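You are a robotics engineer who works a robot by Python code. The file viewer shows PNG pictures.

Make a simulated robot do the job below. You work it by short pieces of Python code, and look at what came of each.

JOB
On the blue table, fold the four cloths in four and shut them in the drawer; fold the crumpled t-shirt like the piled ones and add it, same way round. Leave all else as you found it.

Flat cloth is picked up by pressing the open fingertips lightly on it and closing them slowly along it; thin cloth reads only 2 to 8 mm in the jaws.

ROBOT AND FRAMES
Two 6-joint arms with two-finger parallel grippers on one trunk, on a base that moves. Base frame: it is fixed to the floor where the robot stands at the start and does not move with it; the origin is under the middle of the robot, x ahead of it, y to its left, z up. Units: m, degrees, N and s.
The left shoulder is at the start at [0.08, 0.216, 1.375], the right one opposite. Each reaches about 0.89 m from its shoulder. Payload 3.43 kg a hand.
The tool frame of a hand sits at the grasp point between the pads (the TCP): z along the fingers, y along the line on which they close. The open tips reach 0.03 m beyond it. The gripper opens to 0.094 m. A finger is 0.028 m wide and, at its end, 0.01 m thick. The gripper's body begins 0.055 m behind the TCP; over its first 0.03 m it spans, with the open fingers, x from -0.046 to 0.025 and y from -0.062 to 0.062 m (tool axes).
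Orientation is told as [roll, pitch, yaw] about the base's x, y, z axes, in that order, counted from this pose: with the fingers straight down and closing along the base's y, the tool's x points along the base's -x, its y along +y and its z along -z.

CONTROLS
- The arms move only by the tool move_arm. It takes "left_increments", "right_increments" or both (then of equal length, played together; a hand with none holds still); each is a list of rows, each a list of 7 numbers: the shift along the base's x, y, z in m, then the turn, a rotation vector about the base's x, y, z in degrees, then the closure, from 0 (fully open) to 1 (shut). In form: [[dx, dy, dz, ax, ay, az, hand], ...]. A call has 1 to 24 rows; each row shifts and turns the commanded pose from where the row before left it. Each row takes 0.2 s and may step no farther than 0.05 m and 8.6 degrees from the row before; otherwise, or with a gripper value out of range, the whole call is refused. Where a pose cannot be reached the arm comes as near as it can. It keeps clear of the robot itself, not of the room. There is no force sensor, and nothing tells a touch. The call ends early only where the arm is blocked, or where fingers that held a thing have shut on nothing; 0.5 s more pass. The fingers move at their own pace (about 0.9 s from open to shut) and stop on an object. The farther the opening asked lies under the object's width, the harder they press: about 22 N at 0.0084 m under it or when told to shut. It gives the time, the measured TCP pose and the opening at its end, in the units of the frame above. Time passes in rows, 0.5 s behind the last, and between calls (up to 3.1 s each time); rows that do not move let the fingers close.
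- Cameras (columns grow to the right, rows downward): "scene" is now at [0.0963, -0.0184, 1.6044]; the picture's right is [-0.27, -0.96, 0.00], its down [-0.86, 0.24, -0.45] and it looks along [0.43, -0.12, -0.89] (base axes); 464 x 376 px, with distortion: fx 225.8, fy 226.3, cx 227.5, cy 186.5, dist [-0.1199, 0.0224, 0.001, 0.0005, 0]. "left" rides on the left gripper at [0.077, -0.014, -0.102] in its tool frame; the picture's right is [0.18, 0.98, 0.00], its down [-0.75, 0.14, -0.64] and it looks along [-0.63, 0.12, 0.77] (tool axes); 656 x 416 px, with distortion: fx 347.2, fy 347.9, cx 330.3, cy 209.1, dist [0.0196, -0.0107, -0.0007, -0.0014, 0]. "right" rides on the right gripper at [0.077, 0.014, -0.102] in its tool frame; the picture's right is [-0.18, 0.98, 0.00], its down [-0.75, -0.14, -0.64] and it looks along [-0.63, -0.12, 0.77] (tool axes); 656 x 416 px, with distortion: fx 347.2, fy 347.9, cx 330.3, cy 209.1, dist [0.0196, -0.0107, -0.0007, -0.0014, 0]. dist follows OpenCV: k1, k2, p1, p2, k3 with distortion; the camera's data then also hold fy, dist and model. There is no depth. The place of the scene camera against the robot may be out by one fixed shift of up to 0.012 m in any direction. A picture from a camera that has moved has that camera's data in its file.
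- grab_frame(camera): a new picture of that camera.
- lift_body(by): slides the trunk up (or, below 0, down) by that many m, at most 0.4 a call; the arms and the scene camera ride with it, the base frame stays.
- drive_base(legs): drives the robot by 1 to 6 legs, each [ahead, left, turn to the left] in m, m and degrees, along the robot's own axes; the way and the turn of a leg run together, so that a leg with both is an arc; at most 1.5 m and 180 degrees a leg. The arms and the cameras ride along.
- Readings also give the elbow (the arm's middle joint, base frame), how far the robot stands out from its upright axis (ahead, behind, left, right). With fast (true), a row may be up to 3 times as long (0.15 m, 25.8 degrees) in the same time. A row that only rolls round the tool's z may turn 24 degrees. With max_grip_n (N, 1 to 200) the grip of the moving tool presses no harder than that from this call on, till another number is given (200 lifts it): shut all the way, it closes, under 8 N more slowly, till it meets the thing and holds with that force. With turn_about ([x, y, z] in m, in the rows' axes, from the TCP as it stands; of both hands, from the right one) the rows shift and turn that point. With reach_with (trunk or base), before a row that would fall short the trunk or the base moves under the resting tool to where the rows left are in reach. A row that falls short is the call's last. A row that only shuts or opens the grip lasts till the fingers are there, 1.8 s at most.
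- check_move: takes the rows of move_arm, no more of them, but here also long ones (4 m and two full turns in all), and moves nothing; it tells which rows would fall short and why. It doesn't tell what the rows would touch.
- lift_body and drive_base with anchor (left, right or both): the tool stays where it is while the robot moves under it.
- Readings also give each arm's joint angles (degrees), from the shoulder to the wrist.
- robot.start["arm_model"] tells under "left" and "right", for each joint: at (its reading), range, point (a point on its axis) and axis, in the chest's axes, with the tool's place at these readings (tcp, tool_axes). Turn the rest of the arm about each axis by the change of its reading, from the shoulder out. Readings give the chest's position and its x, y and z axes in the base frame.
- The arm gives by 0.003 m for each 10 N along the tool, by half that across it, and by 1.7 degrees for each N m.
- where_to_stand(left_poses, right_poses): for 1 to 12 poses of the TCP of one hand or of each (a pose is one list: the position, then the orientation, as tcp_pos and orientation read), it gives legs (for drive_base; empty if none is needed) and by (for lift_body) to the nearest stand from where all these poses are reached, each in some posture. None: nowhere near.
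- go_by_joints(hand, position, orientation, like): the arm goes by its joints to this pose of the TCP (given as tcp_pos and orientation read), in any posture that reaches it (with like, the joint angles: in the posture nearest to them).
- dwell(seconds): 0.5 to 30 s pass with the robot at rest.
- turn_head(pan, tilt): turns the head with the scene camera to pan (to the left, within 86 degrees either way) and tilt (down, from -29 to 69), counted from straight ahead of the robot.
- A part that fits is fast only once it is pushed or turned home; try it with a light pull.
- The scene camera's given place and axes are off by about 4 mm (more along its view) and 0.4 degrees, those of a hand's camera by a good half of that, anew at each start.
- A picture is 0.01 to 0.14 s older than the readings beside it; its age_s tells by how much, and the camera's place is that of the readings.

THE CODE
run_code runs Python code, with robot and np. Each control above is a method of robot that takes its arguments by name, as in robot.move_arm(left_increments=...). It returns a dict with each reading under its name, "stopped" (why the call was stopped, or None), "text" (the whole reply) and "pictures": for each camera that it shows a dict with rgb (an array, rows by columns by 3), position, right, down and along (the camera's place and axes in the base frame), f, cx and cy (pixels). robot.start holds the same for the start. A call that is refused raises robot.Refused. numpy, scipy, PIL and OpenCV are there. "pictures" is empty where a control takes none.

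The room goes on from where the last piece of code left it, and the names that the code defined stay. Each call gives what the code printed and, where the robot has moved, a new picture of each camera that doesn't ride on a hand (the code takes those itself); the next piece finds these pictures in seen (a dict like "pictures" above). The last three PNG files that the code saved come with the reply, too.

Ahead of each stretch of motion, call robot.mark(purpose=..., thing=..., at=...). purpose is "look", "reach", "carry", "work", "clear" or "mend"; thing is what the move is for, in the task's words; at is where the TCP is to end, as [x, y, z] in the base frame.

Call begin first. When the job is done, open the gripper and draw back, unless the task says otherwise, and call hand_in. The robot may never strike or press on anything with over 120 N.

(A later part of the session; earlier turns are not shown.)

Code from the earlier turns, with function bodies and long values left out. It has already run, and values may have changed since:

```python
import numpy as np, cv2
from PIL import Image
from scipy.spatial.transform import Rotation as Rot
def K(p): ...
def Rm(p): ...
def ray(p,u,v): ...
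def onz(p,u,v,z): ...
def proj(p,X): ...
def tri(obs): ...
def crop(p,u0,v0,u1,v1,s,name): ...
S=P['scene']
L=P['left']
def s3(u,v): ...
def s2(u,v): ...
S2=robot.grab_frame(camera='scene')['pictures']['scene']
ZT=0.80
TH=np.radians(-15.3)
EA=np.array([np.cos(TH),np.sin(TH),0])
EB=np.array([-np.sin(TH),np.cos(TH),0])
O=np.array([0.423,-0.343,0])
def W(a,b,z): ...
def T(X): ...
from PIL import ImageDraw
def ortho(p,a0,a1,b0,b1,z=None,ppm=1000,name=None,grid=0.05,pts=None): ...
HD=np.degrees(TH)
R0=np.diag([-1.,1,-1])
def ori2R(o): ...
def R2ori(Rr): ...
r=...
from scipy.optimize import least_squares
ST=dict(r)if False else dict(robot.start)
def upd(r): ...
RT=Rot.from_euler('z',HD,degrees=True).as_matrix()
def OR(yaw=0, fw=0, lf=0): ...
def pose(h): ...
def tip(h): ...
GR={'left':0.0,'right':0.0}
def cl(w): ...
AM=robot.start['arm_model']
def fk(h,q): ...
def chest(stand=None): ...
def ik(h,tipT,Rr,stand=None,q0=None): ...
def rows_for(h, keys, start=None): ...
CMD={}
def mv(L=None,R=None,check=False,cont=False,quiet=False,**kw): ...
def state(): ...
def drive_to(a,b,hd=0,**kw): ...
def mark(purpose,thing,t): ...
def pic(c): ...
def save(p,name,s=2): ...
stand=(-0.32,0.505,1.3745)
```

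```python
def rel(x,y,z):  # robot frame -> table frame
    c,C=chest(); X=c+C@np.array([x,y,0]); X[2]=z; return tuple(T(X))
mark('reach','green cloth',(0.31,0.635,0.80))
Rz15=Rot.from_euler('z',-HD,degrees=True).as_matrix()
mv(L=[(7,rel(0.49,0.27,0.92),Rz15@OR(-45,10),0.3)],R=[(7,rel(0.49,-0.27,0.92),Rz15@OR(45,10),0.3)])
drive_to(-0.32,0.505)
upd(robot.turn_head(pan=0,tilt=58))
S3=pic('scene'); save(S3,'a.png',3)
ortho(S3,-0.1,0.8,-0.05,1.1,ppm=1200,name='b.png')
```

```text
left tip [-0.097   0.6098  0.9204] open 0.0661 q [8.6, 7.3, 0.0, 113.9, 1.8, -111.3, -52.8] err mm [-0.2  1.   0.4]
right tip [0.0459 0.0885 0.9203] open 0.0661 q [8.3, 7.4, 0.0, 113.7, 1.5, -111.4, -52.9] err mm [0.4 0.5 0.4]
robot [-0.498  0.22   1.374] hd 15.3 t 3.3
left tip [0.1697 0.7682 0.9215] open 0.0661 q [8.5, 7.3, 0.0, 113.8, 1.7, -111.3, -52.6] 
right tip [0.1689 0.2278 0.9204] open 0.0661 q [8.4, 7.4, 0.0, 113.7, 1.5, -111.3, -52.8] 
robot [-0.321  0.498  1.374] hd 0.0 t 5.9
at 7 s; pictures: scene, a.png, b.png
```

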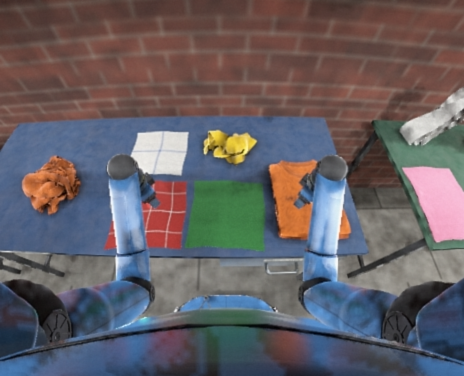

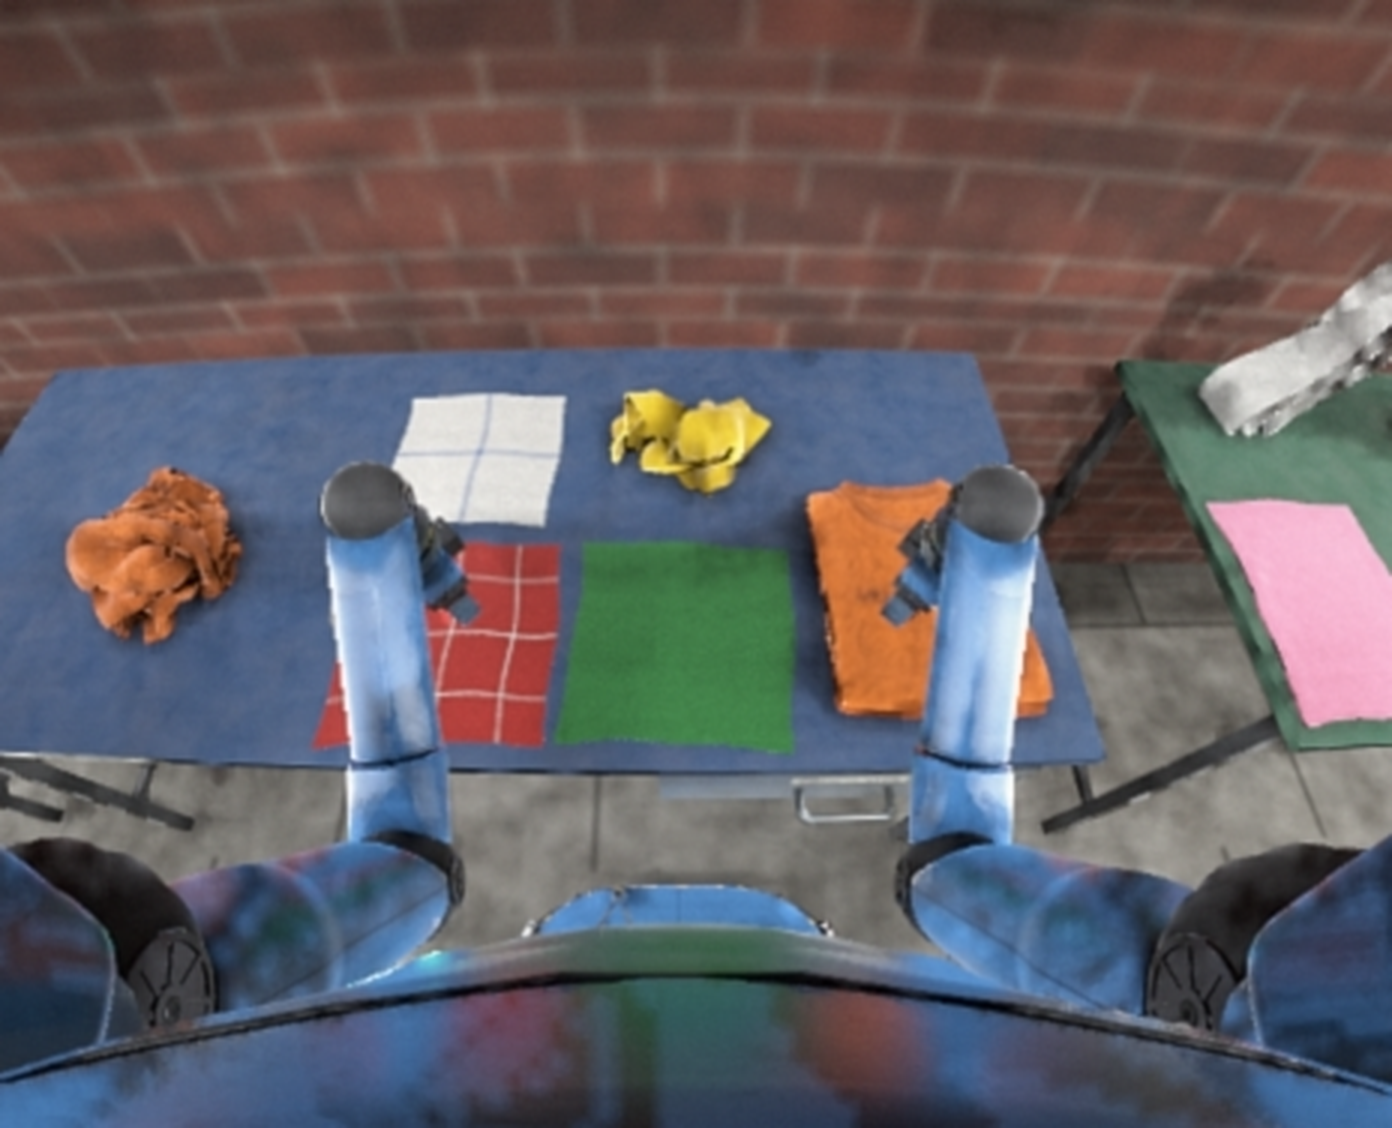

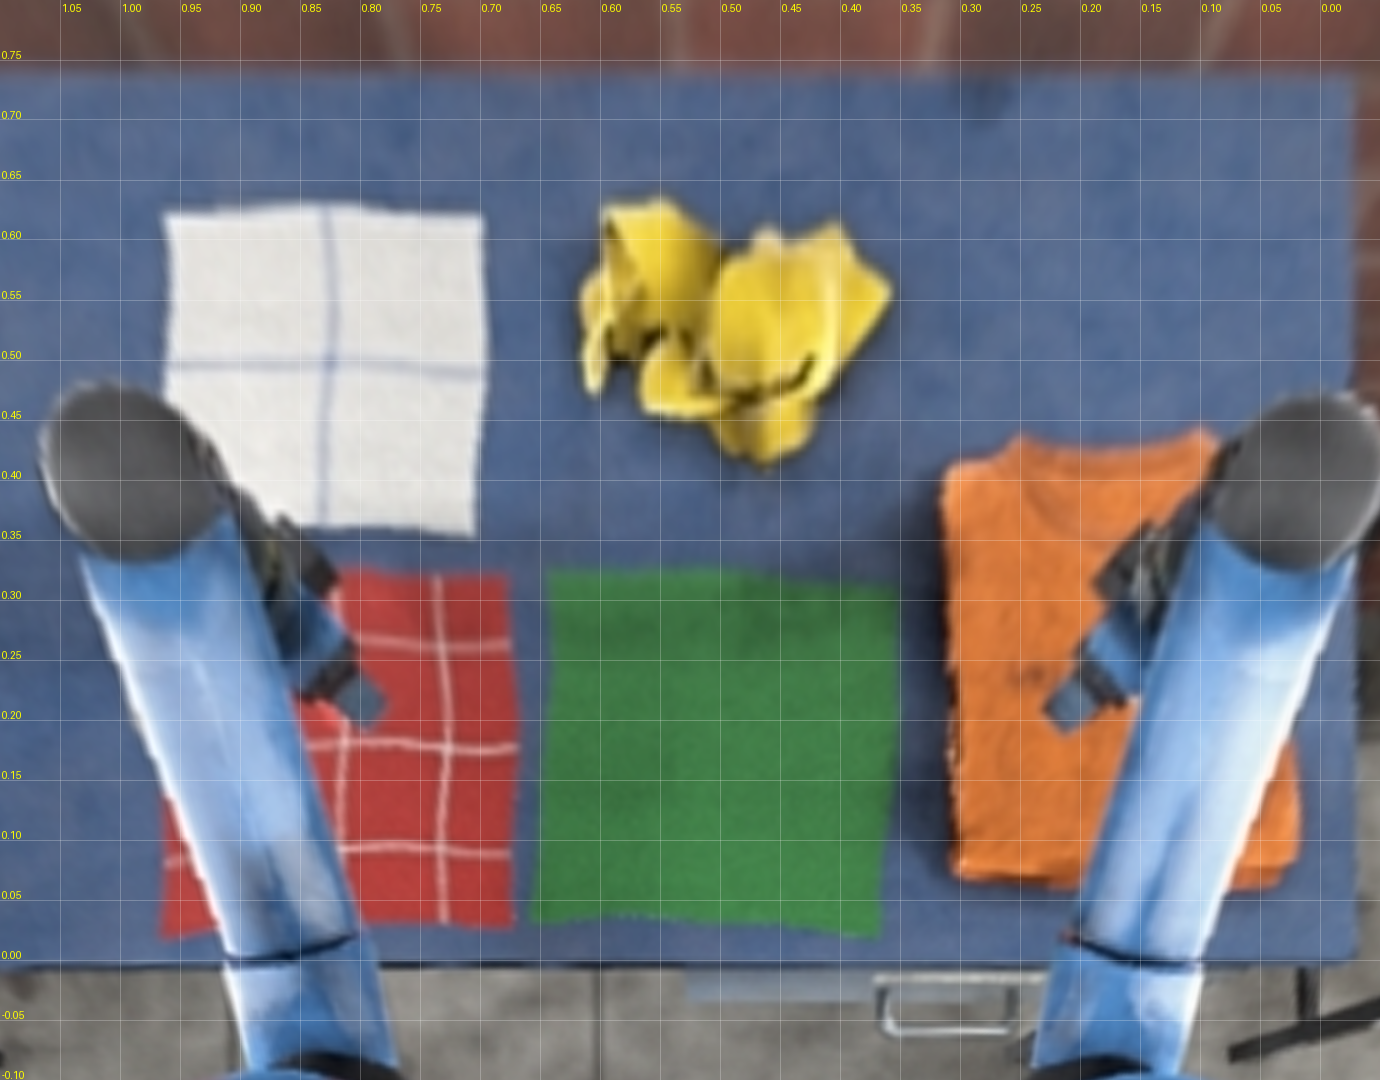

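```python
L3=pic('left');R3=pic('right'); save(L3,'a.png');save(R3,'b.png')
crop(S3,260,150,370,250,10,'c.png')
```

```text
at 7 s; pictures: a.png, b.png, c.png
```

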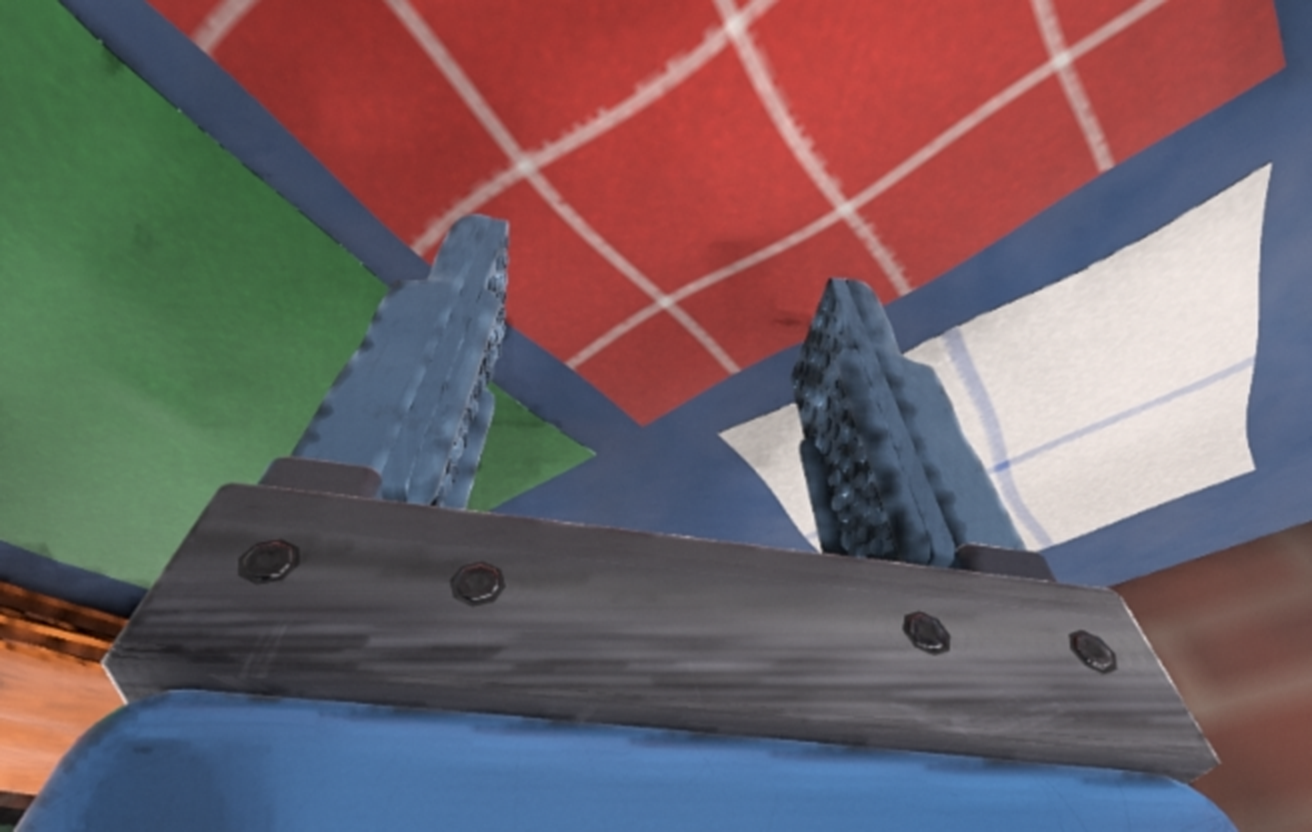

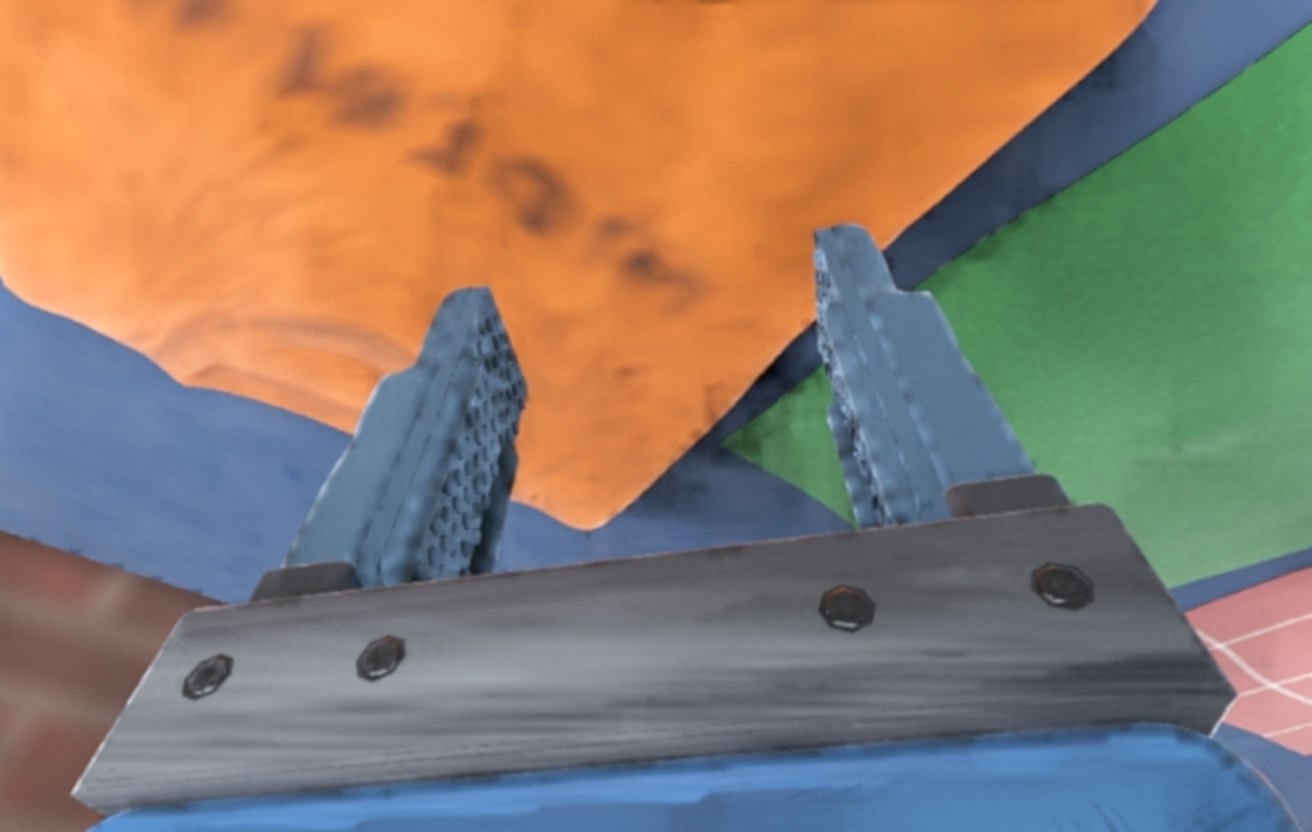

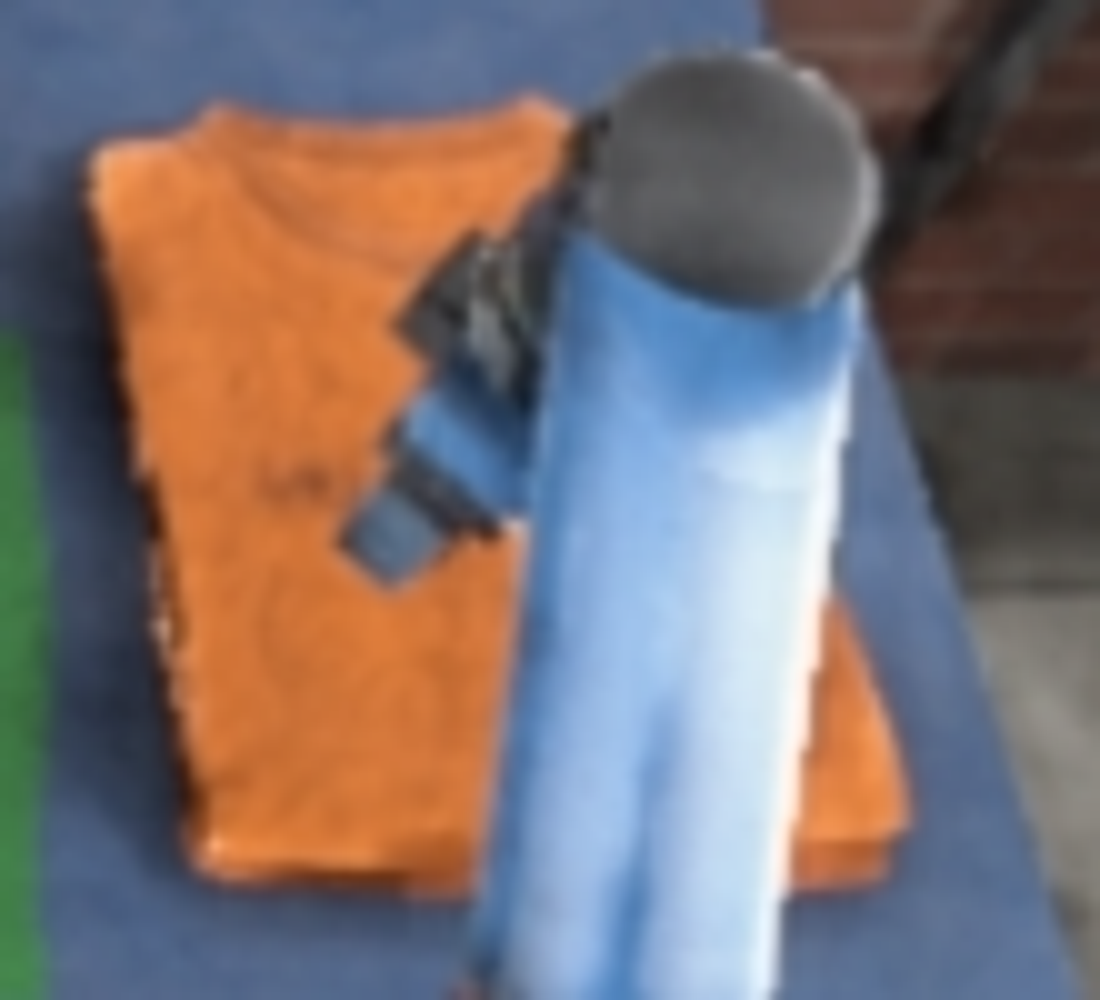

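```python
obs={'g_bl':[(L3,s2(596,453)),(S3,s3(583,542)),(S,s3(420,375)),(S2,s3(772,487))],
'r_br':[(L3,s2(641,426)),(S3,s3(560,545)),(S,s3(397,379)),(S2,s3(752,481))],
'w_fr':[(L3,s2(719,433)),(S3,s3(545,527)),(S,s3(387,365)),(S2,s3(751,462))],
'r_bl':[(L3,s2(1285,68)),(S,s3(227,388)),(S2,s3(619,412))],
'w_fl':[(L3,s2(1271,163)),(S,s3(237,369)),(S2,s3(636,403))],
'w_bl':[(L3,s2(1254,469)),(S3,s3(411,398)),(S,s3(286,260)),(S2,s3(719,339))],
'g_br':[(R3,s2(721,445)),(S3,s3(790,551)),(S,s3(602,380)),(S2,s3(925,577))],
'g_fr':[(L,s2(268,299)),(S3,s3(794,753)),(S,s3(580,548)),(S2,s3(823,710))],
'r_fl':[(S3,s3(313,748)),(S,s3(170,551)),(S2,s3(507,511))],
'w_br':[(S3,s3(566,395)),(S,s3(421,255)),(S2,s3(827,388))],
'tBR':[(S3,s3(972,353)),(S,s3(817,209)),(S2,s3(1217,526))]}
for n,o in obs.items(): print(n,[np.round(T(onz(p,*uv,0.80))[:2],3) for p,uv in o])
def corr(p,x):
    q=dict(p); M=Rm(p); M2=Rot.from_rotvec(x[:3]).as_matrix()@M
    q['right'],q['down'],q['along']=M2; q['position']=p['position']+M.T@x[3:6]+x[6:9]; return q
names=list(obs)
def res(x):
    out=[]
    for i,n in enumerate(names):
        X=np.array([x[10+2*i],x[11+2*i],x[9]])
        for p,uv in obs[n]:
            sc=p['f']<300; q=corr(p,x[:9]) if sc else p
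            out+=list((proj(q,X)[0]-uv)/(0.5 if sc else 2.0))
    return np.r_[out,x[:3]/0.007,x[3:6]/0.004,x[6:9]/0.007]
x0=np.r_[np.zeros(9),0.8,np.concatenate([onz(obs[n][0][0],*obs[n][0][1],0.8)[:2] for n in names])]
s=least_squares(res,x0); print(np.round(s.x[:10],4),np.round(s.fun,1))
for i,n in enumerate(names): print(n,np.round(T([s.x[10+2*i],s.x[11+2*i],s.x[9]]),4))
```

```text
g_bl [array([0.321, 0.639]), array([0.325, 0.644]), array([0.332, 0.643]), array([0.32 , 0.639])]
r_br [array([0.319, 0.671]), array([0.319, 0.677]), array([0.325, 0.679]), array([0.311, 0.674])]
w_fr [array([0.351, 0.7  ]), array([0.351, 0.702]), array([0.356, 0.703]), array([0.349, 0.701])]
r_bl [array([0.311, 0.963]), array([0.321, 0.974]), array([0.312, 0.971])]
w_fl [array([0.354, 0.959]), array([0.362, 0.969]), array([0.351, 0.962])]
w_bl [array([0.615, 0.953]), array([0.622, 0.966]), array([0.63 , 0.965]), array([0.618, 0.959])]
g_br [array([0.318, 0.353]), array([0.309, 0.347]), array([0.313, 0.35 ]), array([0.303, 0.35 ])]
g_fr [array([0.02 , 0.363]), array([0.018, 0.366]), array([0.02 , 0.364]), array([0.018, 0.366])]
r_fl [array([0.018, 0.964]), array([0.02 , 0.965]), array([0.012, 0.956])]
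w_br [array([0.622, 0.697]), array([0.622, 0.699]), array([0.612, 0.697])]
tBR [array([ 0.737, -0.027]), array([ 0.74, -0.03]), array([ 0.724, -0.026])]
[-6.000e-04 -5.800e-03  7.300e-03 -1.000e-03 -2.000e-04  1.200e-03
  2.000e-03  1.200e-03 -3.000e-03  8.004e-01] [ 0.4  0.9  0.9 -0.  -0.6  0.9 -0.4 -0.3  0.2 -0.5  0.2  0.3  0.4  0.5
  0.3 -0.9 -0.7  0.3 -0.1 -0.4 -0.5 -0.4 -0.4  0.3  0.3  0.1 -0.1  0.1
  0.4  0.6 -0.1 -0.3  0.3 -0.3 -0.1 -0.3  1.3 -0.1  1.8 -0.3 -0.2  0.3
 -0.4  0.5 -0.2 -2.4 -1.6 -0.5 -0.   0.   0.8 -0.5 -0.3  0.6  0.   0.1
 -0.8 -0.4 -0.1  1.3  1.   0.6 -0.2 -0.4 -0.7 -1.2 -0.5  0.7  0.1 -0.7
  0.4  0.2  0.1  0.4 -0.1  0.2  0.3 -0.5 -0.1 -0.8  1.  -0.2 -0.   0.3
  0.3  0.2 -0.4]
g_bl [0.3235 0.6384 0.8004]
r_br [0.3174 0.6724 0.8004]
w_fr [0.3503 0.6984 0.8004]
r_bl [0.3113 0.963  0.8004]
w_fl [0.3527 0.9585 0.8004]
w_bl [0.6165 0.9555 0.8004]
g_br [0.3113 0.3481 0.8004]
g_fr [0.0205 0.3625 0.8004]
r_fl [0.0156 0.9536 0.8004]
w_br [0.6162 0.6949 0.8004]
tBR [ 0.7406 -0.0286  0.8004]
at 7 s; pictures: none, as the robot has not moved
```

```python
XC=s.x[:9].copy()
def scene():
    return corr(pic('scene'),XC)
mark('reach','green cloth',(0.303,0.622,0.80))
mv(L=[(5,(0.27,0.66,0.895),OR(-75,3),cl(0.046)),(3,(0.303,0.622,0.825),OR(-90),None)],
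   R=[(5,(0.265,0.34,0.895),OR(75,3),cl(0.046)),(3,(0.294,0.367,0.825),OR(90),None)])
L4=pic('left');R4=pic('right'); save(L4,'a.png',1.5);save(R4,'b.png',1.5)
```

```text
left tip [0.3024 0.6221 0.8253] open 0.0462 q [-9.8, 33.9, 0.0, 56.5, -0.1, -90.7, -80.1] err mm [-0.5  0.1  0.3]
right tip [0.293  0.3674 0.8253] open 0.0462 q [-8.9, 31.4, 0.0, 60.8, 0.0, -92.2, -81.1] err mm [-1.1  0.4  0.3]
robot [-0.32   0.5    1.374] hd 0.0 t 9.3
at 9 s; pictures: scene, a.png, b.png
```

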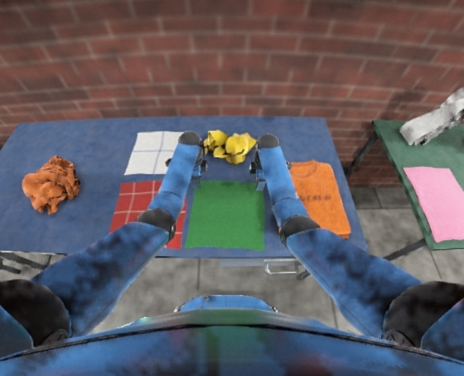

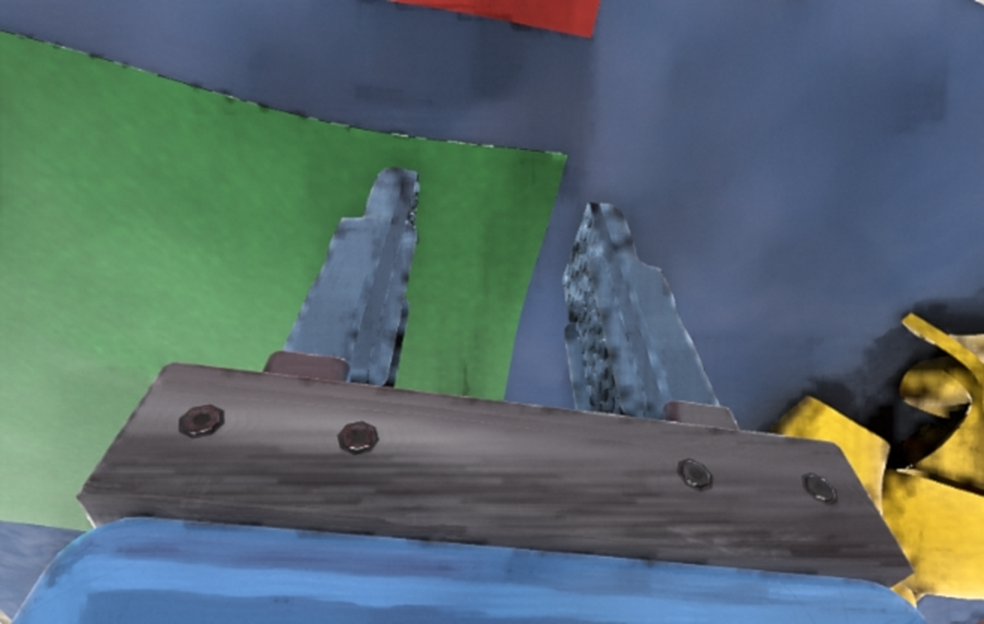

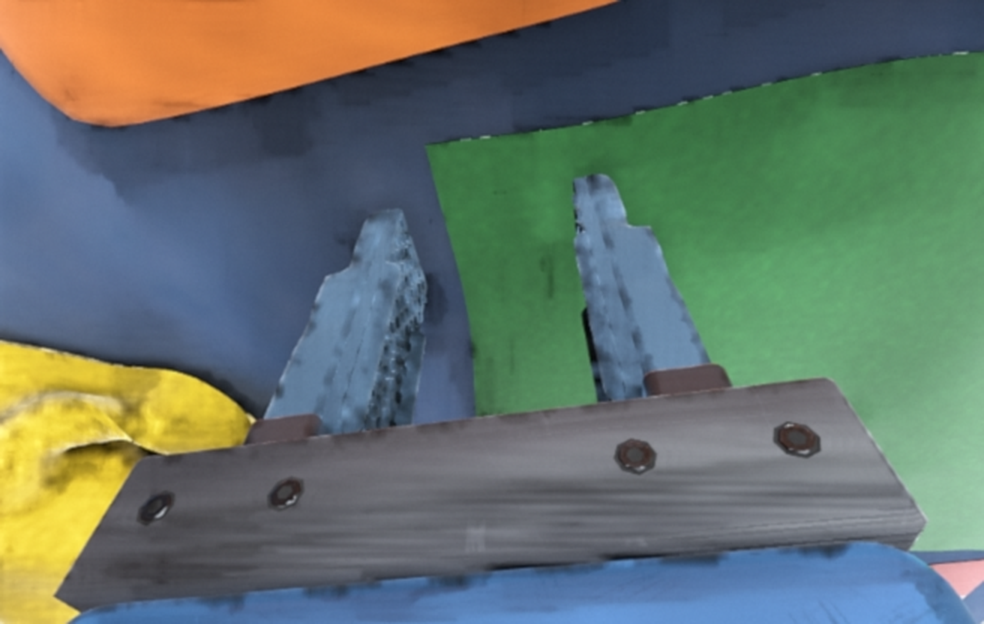

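```python
def sx(u,v,s): return ((u+.5)/s-.5,(v+.5)/s-.5)
def at(p,u,v,s,z=0.801): return np.round(T(onz(p,*sx(u,v,s),z)),4)
print(at(L4,567,154,1.5),at(R4,426,145,1.5))
print(T(tri([(L4,*sx(567,154,1.5)),(L3,*s2(596,453))])[0]),T(tri([(R4,*sx(426,145,1.5)),(R3,*s2(721,445))])[0]))
mv(L=[(2,(0.303,0.622,0.804),OR(-90),None),(2,(0.303,0.622,0.799),None,None)],
   R=[(2,(0.295,0.367,0.804),OR(90),None),(2,(0.295,0.367,0.799),None,None)])
```

```text
[0.3215 0.6384 0.801 ] [0.3117 0.35   0.801 ]
[0.32222765 0.63783729 0.79845625] [0.31019991 0.34777113 0.80754856]
left tip [0.304  0.6221 0.8014] open 0.0462 q [-9.7, 34.9, 0.0, 50.4, -0.1, -85.2, -80.0] err mm [0.9 0.  2.4]
right tip [0.2961 0.3665 0.8008] open 0.0462 q [-8.8, 32.9, 0.0, 53.9, 0.0, -86.7, -81.2] err mm [ 1.1 -0.5  1.8]
robot [-0.32   0.5    1.375] hd 0.0 t 10.5
at 11 s; pictures: scene
```

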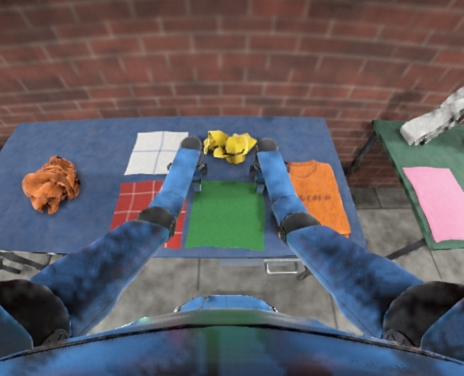

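```python
mv(L=[(7,None,None,1.0)],R=[(7,None,None,1.0)],cont=True)
L5=pic('left');R5=pic('right'); save(L5,'a.png',1.5);save(R5,'b.png',1.5)
```

```text
left tip [0.3039 0.6217 0.8013] open 0.0073 q [-9.7, 34.9, 0.0, 50.5, 0.0, -85.3, -80.1] err mm [ 0.8 -0.3  2.3]
right tip [0.296  0.3667 0.8007] open 0.0021 q [-8.9, 33.0, 0.0, 53.7, -0.2, -86.8, -81.2] err mm [ 1.  -0.2  1.7]
robot [-0.32   0.5    1.374] hd 0.0 t 27.7
at 28 s; pictures: scene, a.png, b.png
```

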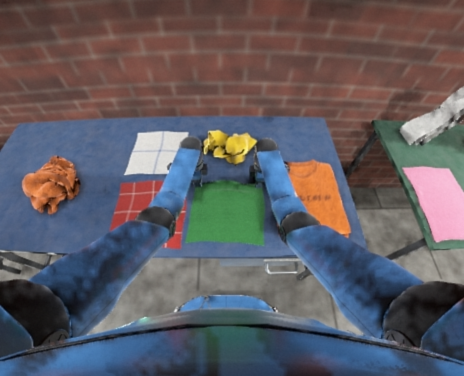

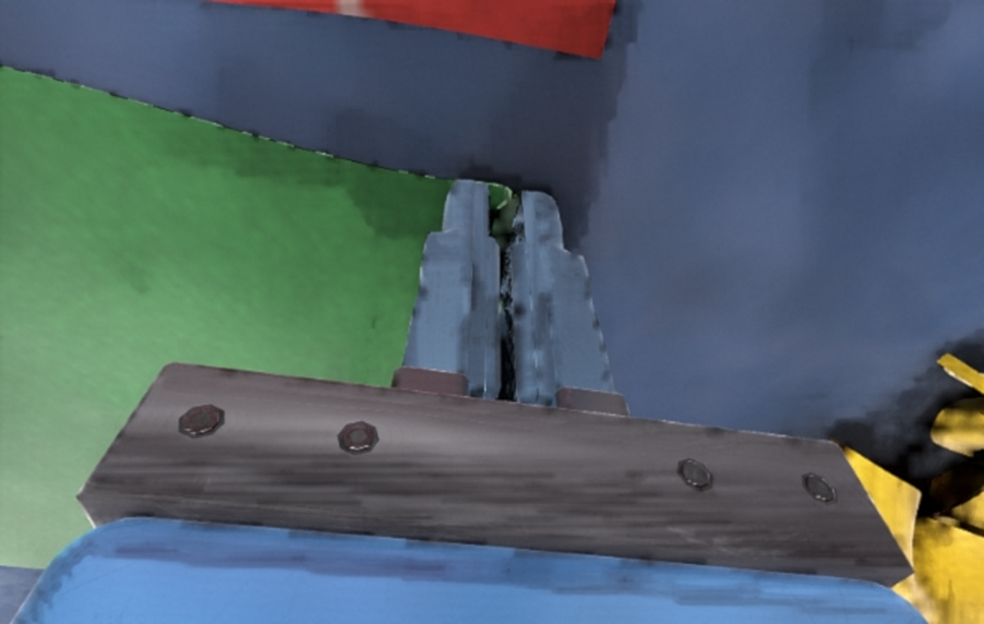

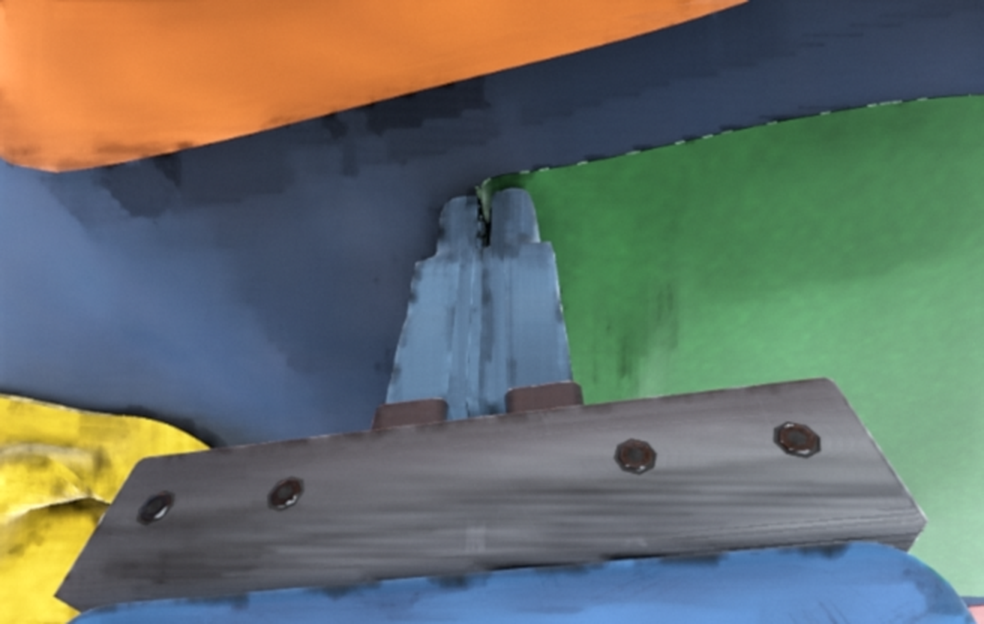

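```python
def so(a0,a1,b0,b1,name='a.png',ppm=2000,z=0.802,pts=None):
    global SC
    SC=scene(); ortho(SC,a0,a1,b0,b1,z=z,ppm=ppm,name=name,pts=pts)
def maskcorners(p,color,a0,a1,b0,b1,z=0.802):
    im=ortho(p,a0,a1,b0,b1,z=z,ppm=1000); hsv=cv2.cvtColor(im,cv2.COLOR_RGB2HSV).astype(int); f=im.astype(int)
    m={'green':(f[...,1]-f[...,2]>8)&(f[...,1]-f[...,0]>20),'red':(f[...,0]>f[...,2])|((f[...,0]>150)),'white':f[...,0]>150,'yellow':(f[...,0]>f[...,2]),'orange':(f[...,0]>f[...,2])}[color]
    m=cv2.morphologyEx(m.astype(np.uint8),cv2.MORPH_OPEN,np.ones((3,3)))
    c=max(cv2.findContours(m,cv2.RETR_EXTERNAL,cv2.CHAIN_APPROX_NONE)[0],key=cv2.contourArea)[:,0]
    ab=np.stack([a1-(c[:,1]+.5)/1000,b1-(c[:,0]+.5)/1000],1)
    out={n:np.round(ab[np.argmax(ab@np.array(d))],3) for n,d in dict(nl=(-1,1),nr=(-1,-1),fl=(1,1),fr=(1,-1)).items()}
    out['area']=cv2.contourArea(c)/1e6
    return out
SC=scene(); print(maskcorners(SC,'green',-0.02,0.4,0.3,0.7))
mark('work','green cloth',(0.085,0.632,0.82))
def arc(a_s,a_e,b_s,b_e,h,z_e,yaw,fw_s,fw_e,n,z_s=0.801):
    ks=[]
    for i in range(1,n+1):
        s=i/n; ph=np.pi*s; u=(1-np.cos(ph))/2; u=0.6*u+0.4*s
        ks.append((1,(a_s+(a_e-a_s)*u,b_s+(b_e-b_s)*u,z_s+(z_e-z_s)*s+h*np.sin(ph)),OR(yaw,fw_s+(fw_e-fw_s)*s),None))
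    return ks
Lk=arc(0.304,0.095,0.622,0.632,0.075,0.825,-90,0,40,12); Rk=arc(0.296,0.085,0.367,0.378,0.075,0.825,90,0,40,12)
r=mv(L=Lk,R=Rk,check=True)
```

```text
{'nl': array([0.053, 0.652]), 'nr': array([0.042, 0.366]), 'fl': array([0.292, 0.628]), 'fr': array([0.285, 0.352]), 'area': 0.07441}
12 rows: every row is in reach
at 28 s; pictures: scene
```

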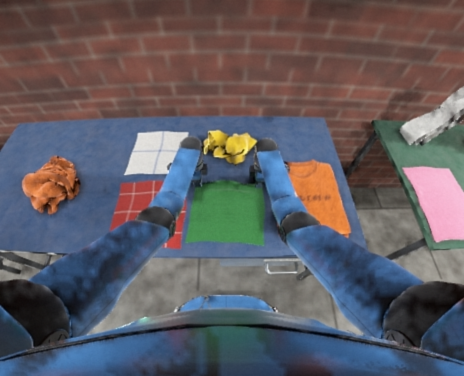

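```python
mv(L=Lk,R=Rk)
L5=pic('left');R5=pic('right'); save(L5,'a.png',1.5);save(R5,'b.png',1.5)
so(-0.05,0.35,0.3,0.72,'c.png')
```

```text
left tip [0.0941 0.6319 0.8228] open 0.0018 q [-24.6, -24.7, 0.0, 116.5, -18.9, -56.1, -59.9] err mm [-0.9 -0.2 -2.2]
right tip [0.0847 0.3781 0.8236] open 0.0021 q [-28.0, -25.3, 0.0, 117.1, -20.6, -56.8, -56.5] err mm [-0.3 -0.1 -1.4]
robot [-0.32   0.5    1.374] hd 0.0 t 30.6
at 31 s; pictures: scene, a.png, b.png, c.png
```

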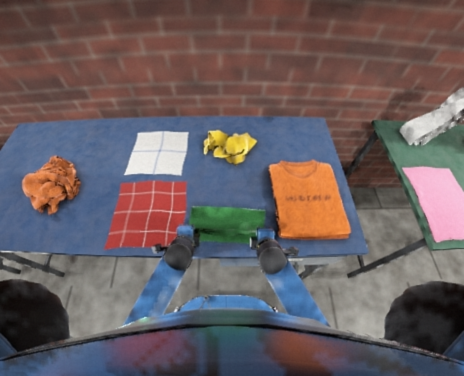

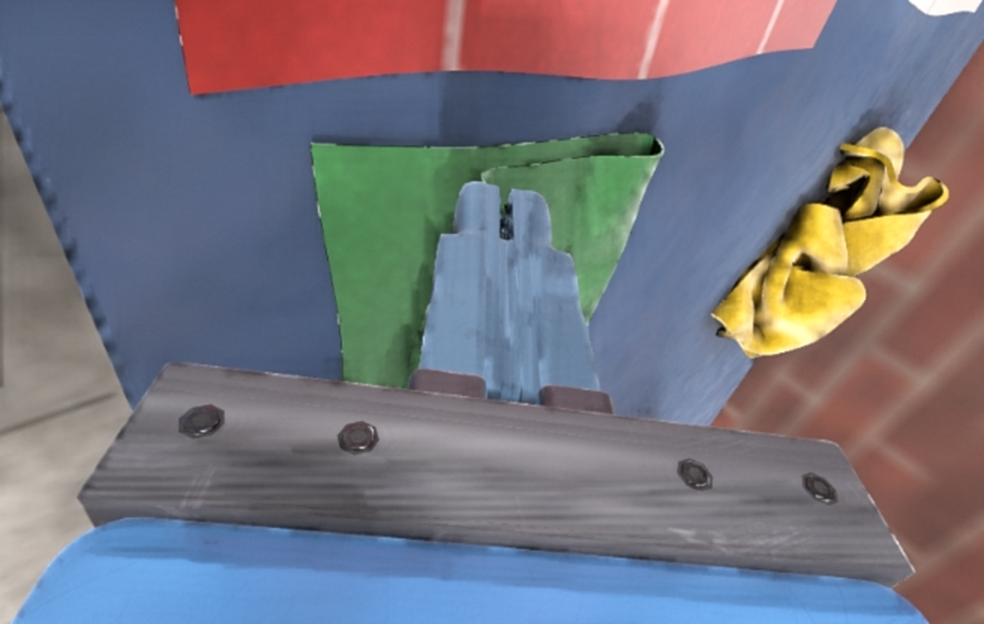

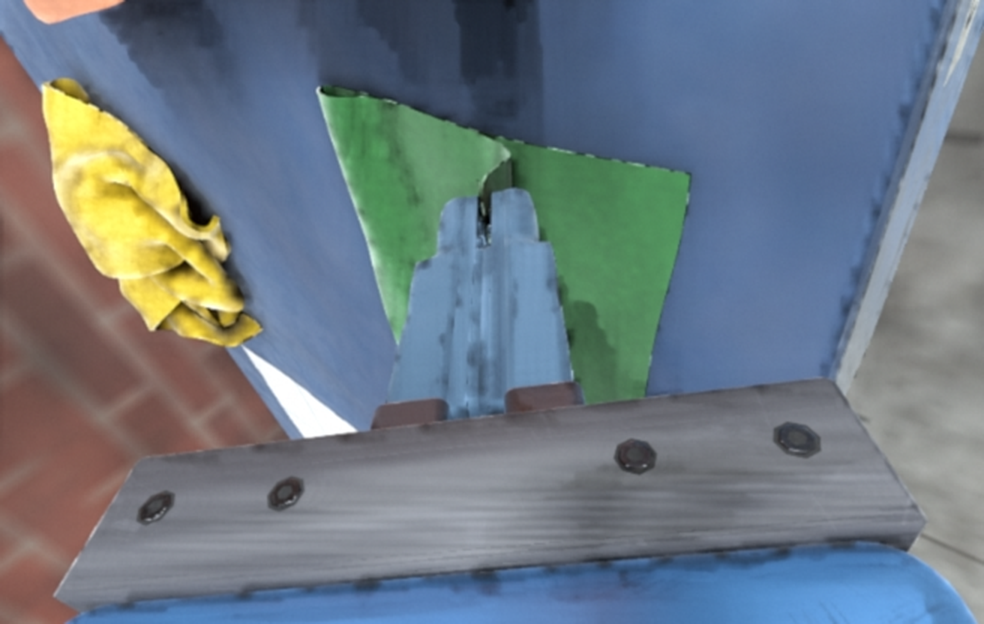

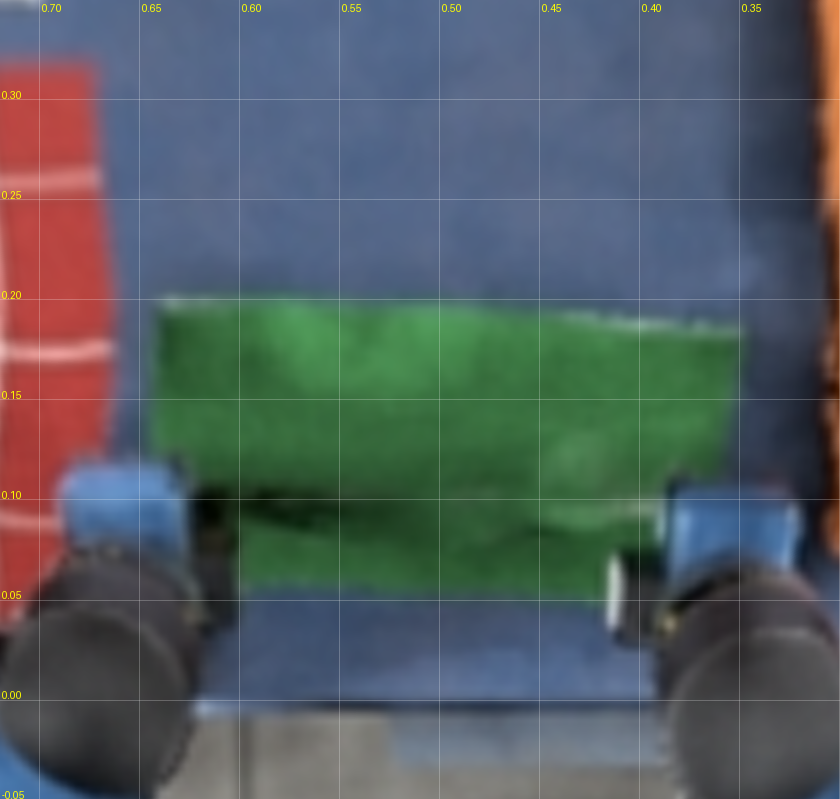

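```python
crop(L5,280,80,460,200,6,'a.png');crop(R5,200,50,380,170,6,'b.png')
print(at(L5,312,143,1.5),at(L5,662,150,1.5,0.805),at(L5,483,172,1.5,0.804))
print(at(R5,690,173,1.5),at(R5,318,90,1.5,0.805),at(R5,511,156,1.5,0.81))
```

```text
[0.0497 0.6536 0.801 ] [0.2024 0.6334 0.805 ] [0.1026 0.6392 0.804 ]
[0.0386 0.3651 0.801 ] [0.187  0.3527 0.805 ] [0.0878 0.3634 0.81  ]
at 31 s; pictures: a.png, b.png
```

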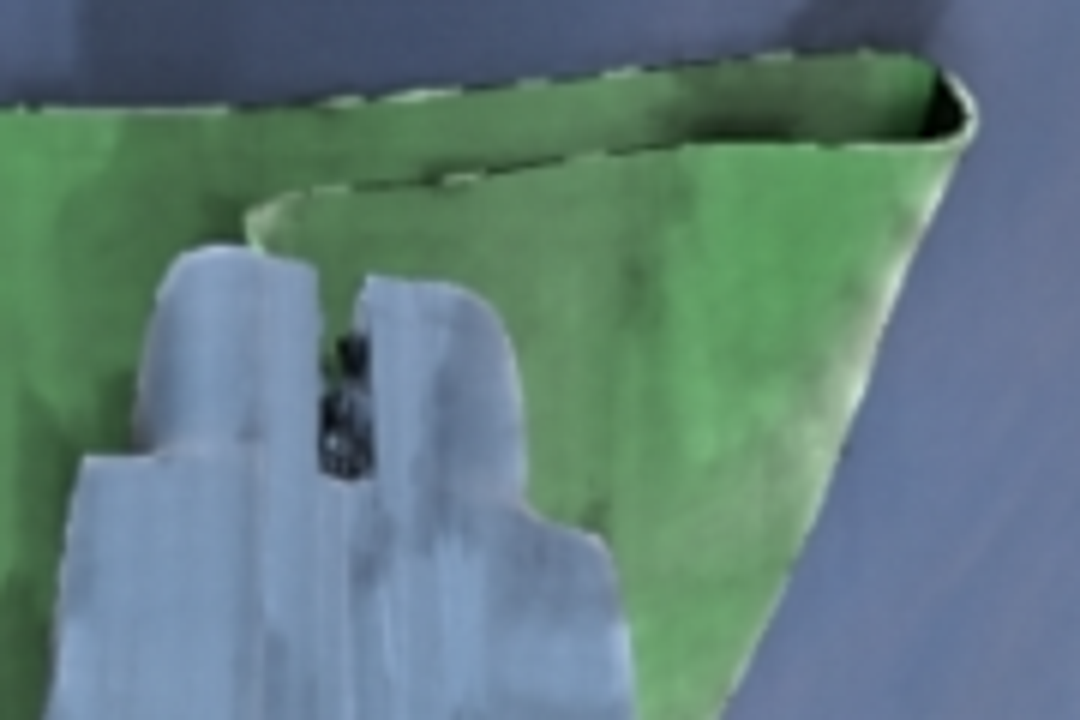

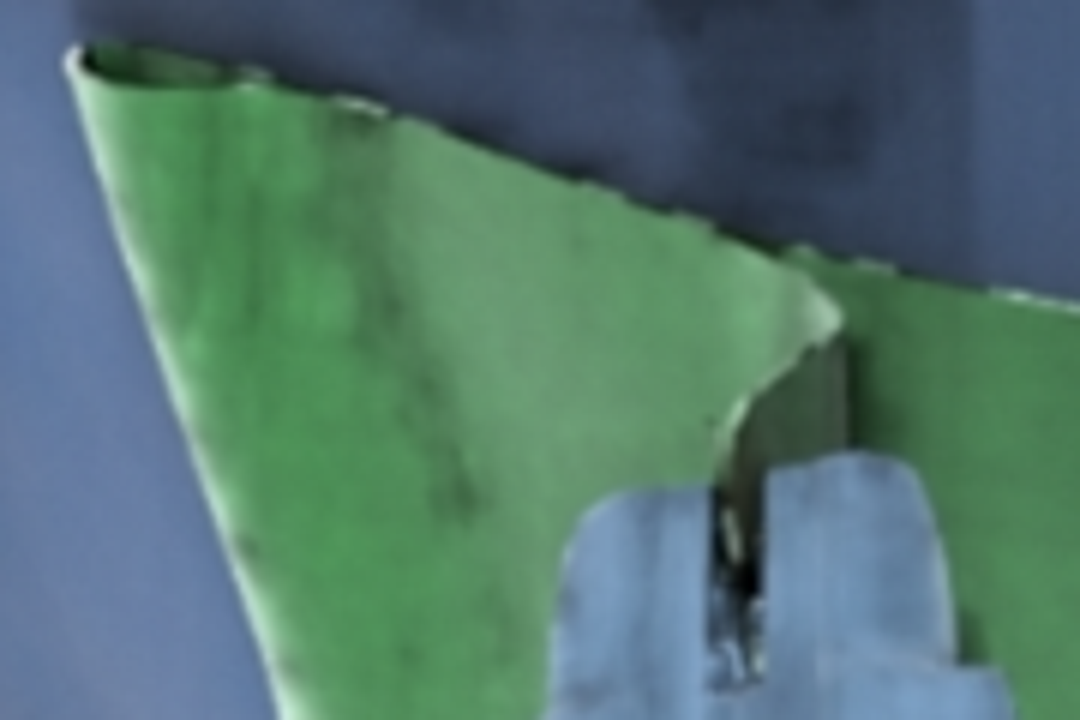

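```python
# increments build on the commanded pose: carry the press offset into CMD
for h,dz in (('left',-0.0024),('right',-0.0018)):
    CMD[h]=(CMD[h][0]+np.array([0,0,dz]),CMD[h][1])
_mv=mv
def mv(L=None,R=None,cont=True,**kw):
    r=_mv(L=L,R=R,cont=cont,**kw)
    if r.get('stopped'): CMD.clear()
    return r
mv(L=[(2,(0.072,0.637,0.816),OR(-90,45),None)],R=[(2,(0.061,0.381,0.816),OR(90,45),None)],quiet=True)
mark('clear','green cloth',(0.0,0.68,0.88))
mv(L=[(3,(0.068,0.637,0.821),None,cl(0.022)),(1,(0.060,0.637,0.821),None,None),(2,(0.025,0.637,0.826),None,None),(3,(0.02,0.67,0.89),OR(-80,30),None)],
   R=[(3,(0.057,0.381,0.821),None,cl(0.022)),(1,(0.049,0.381,0.821),None,None),(2,(0.014,0.381,0.826),None,None),(3,(0.01,0.35,0.89),OR(80,30),None)])
L5=pic('left');R5=pic('right'); save(L5,'a.png',1.5);save(R5,'b.png',1.5)
so(-0.05,0.35,0.3,0.72,'c.png')
```

```text
left tip [0.0196 0.6701 0.89  ] open 0.022 q [-17.9, -33.6, 0.0, 137.6, -9.2, -75.2, -62.5] err mm [-0.5  0.1 -0.1]
right tip [0.0102 0.3504 0.8901] open 0.022 q [-26.2, -33.6, 0.0, 137.7, -12.9, -76.9, -54.2] err mm [0.2 0.2 0.1]
robot [-0.319  0.5    1.374] hd 0.0 t 34.1
at 34 s; pictures: scene, a.png, b.png, c.png
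```

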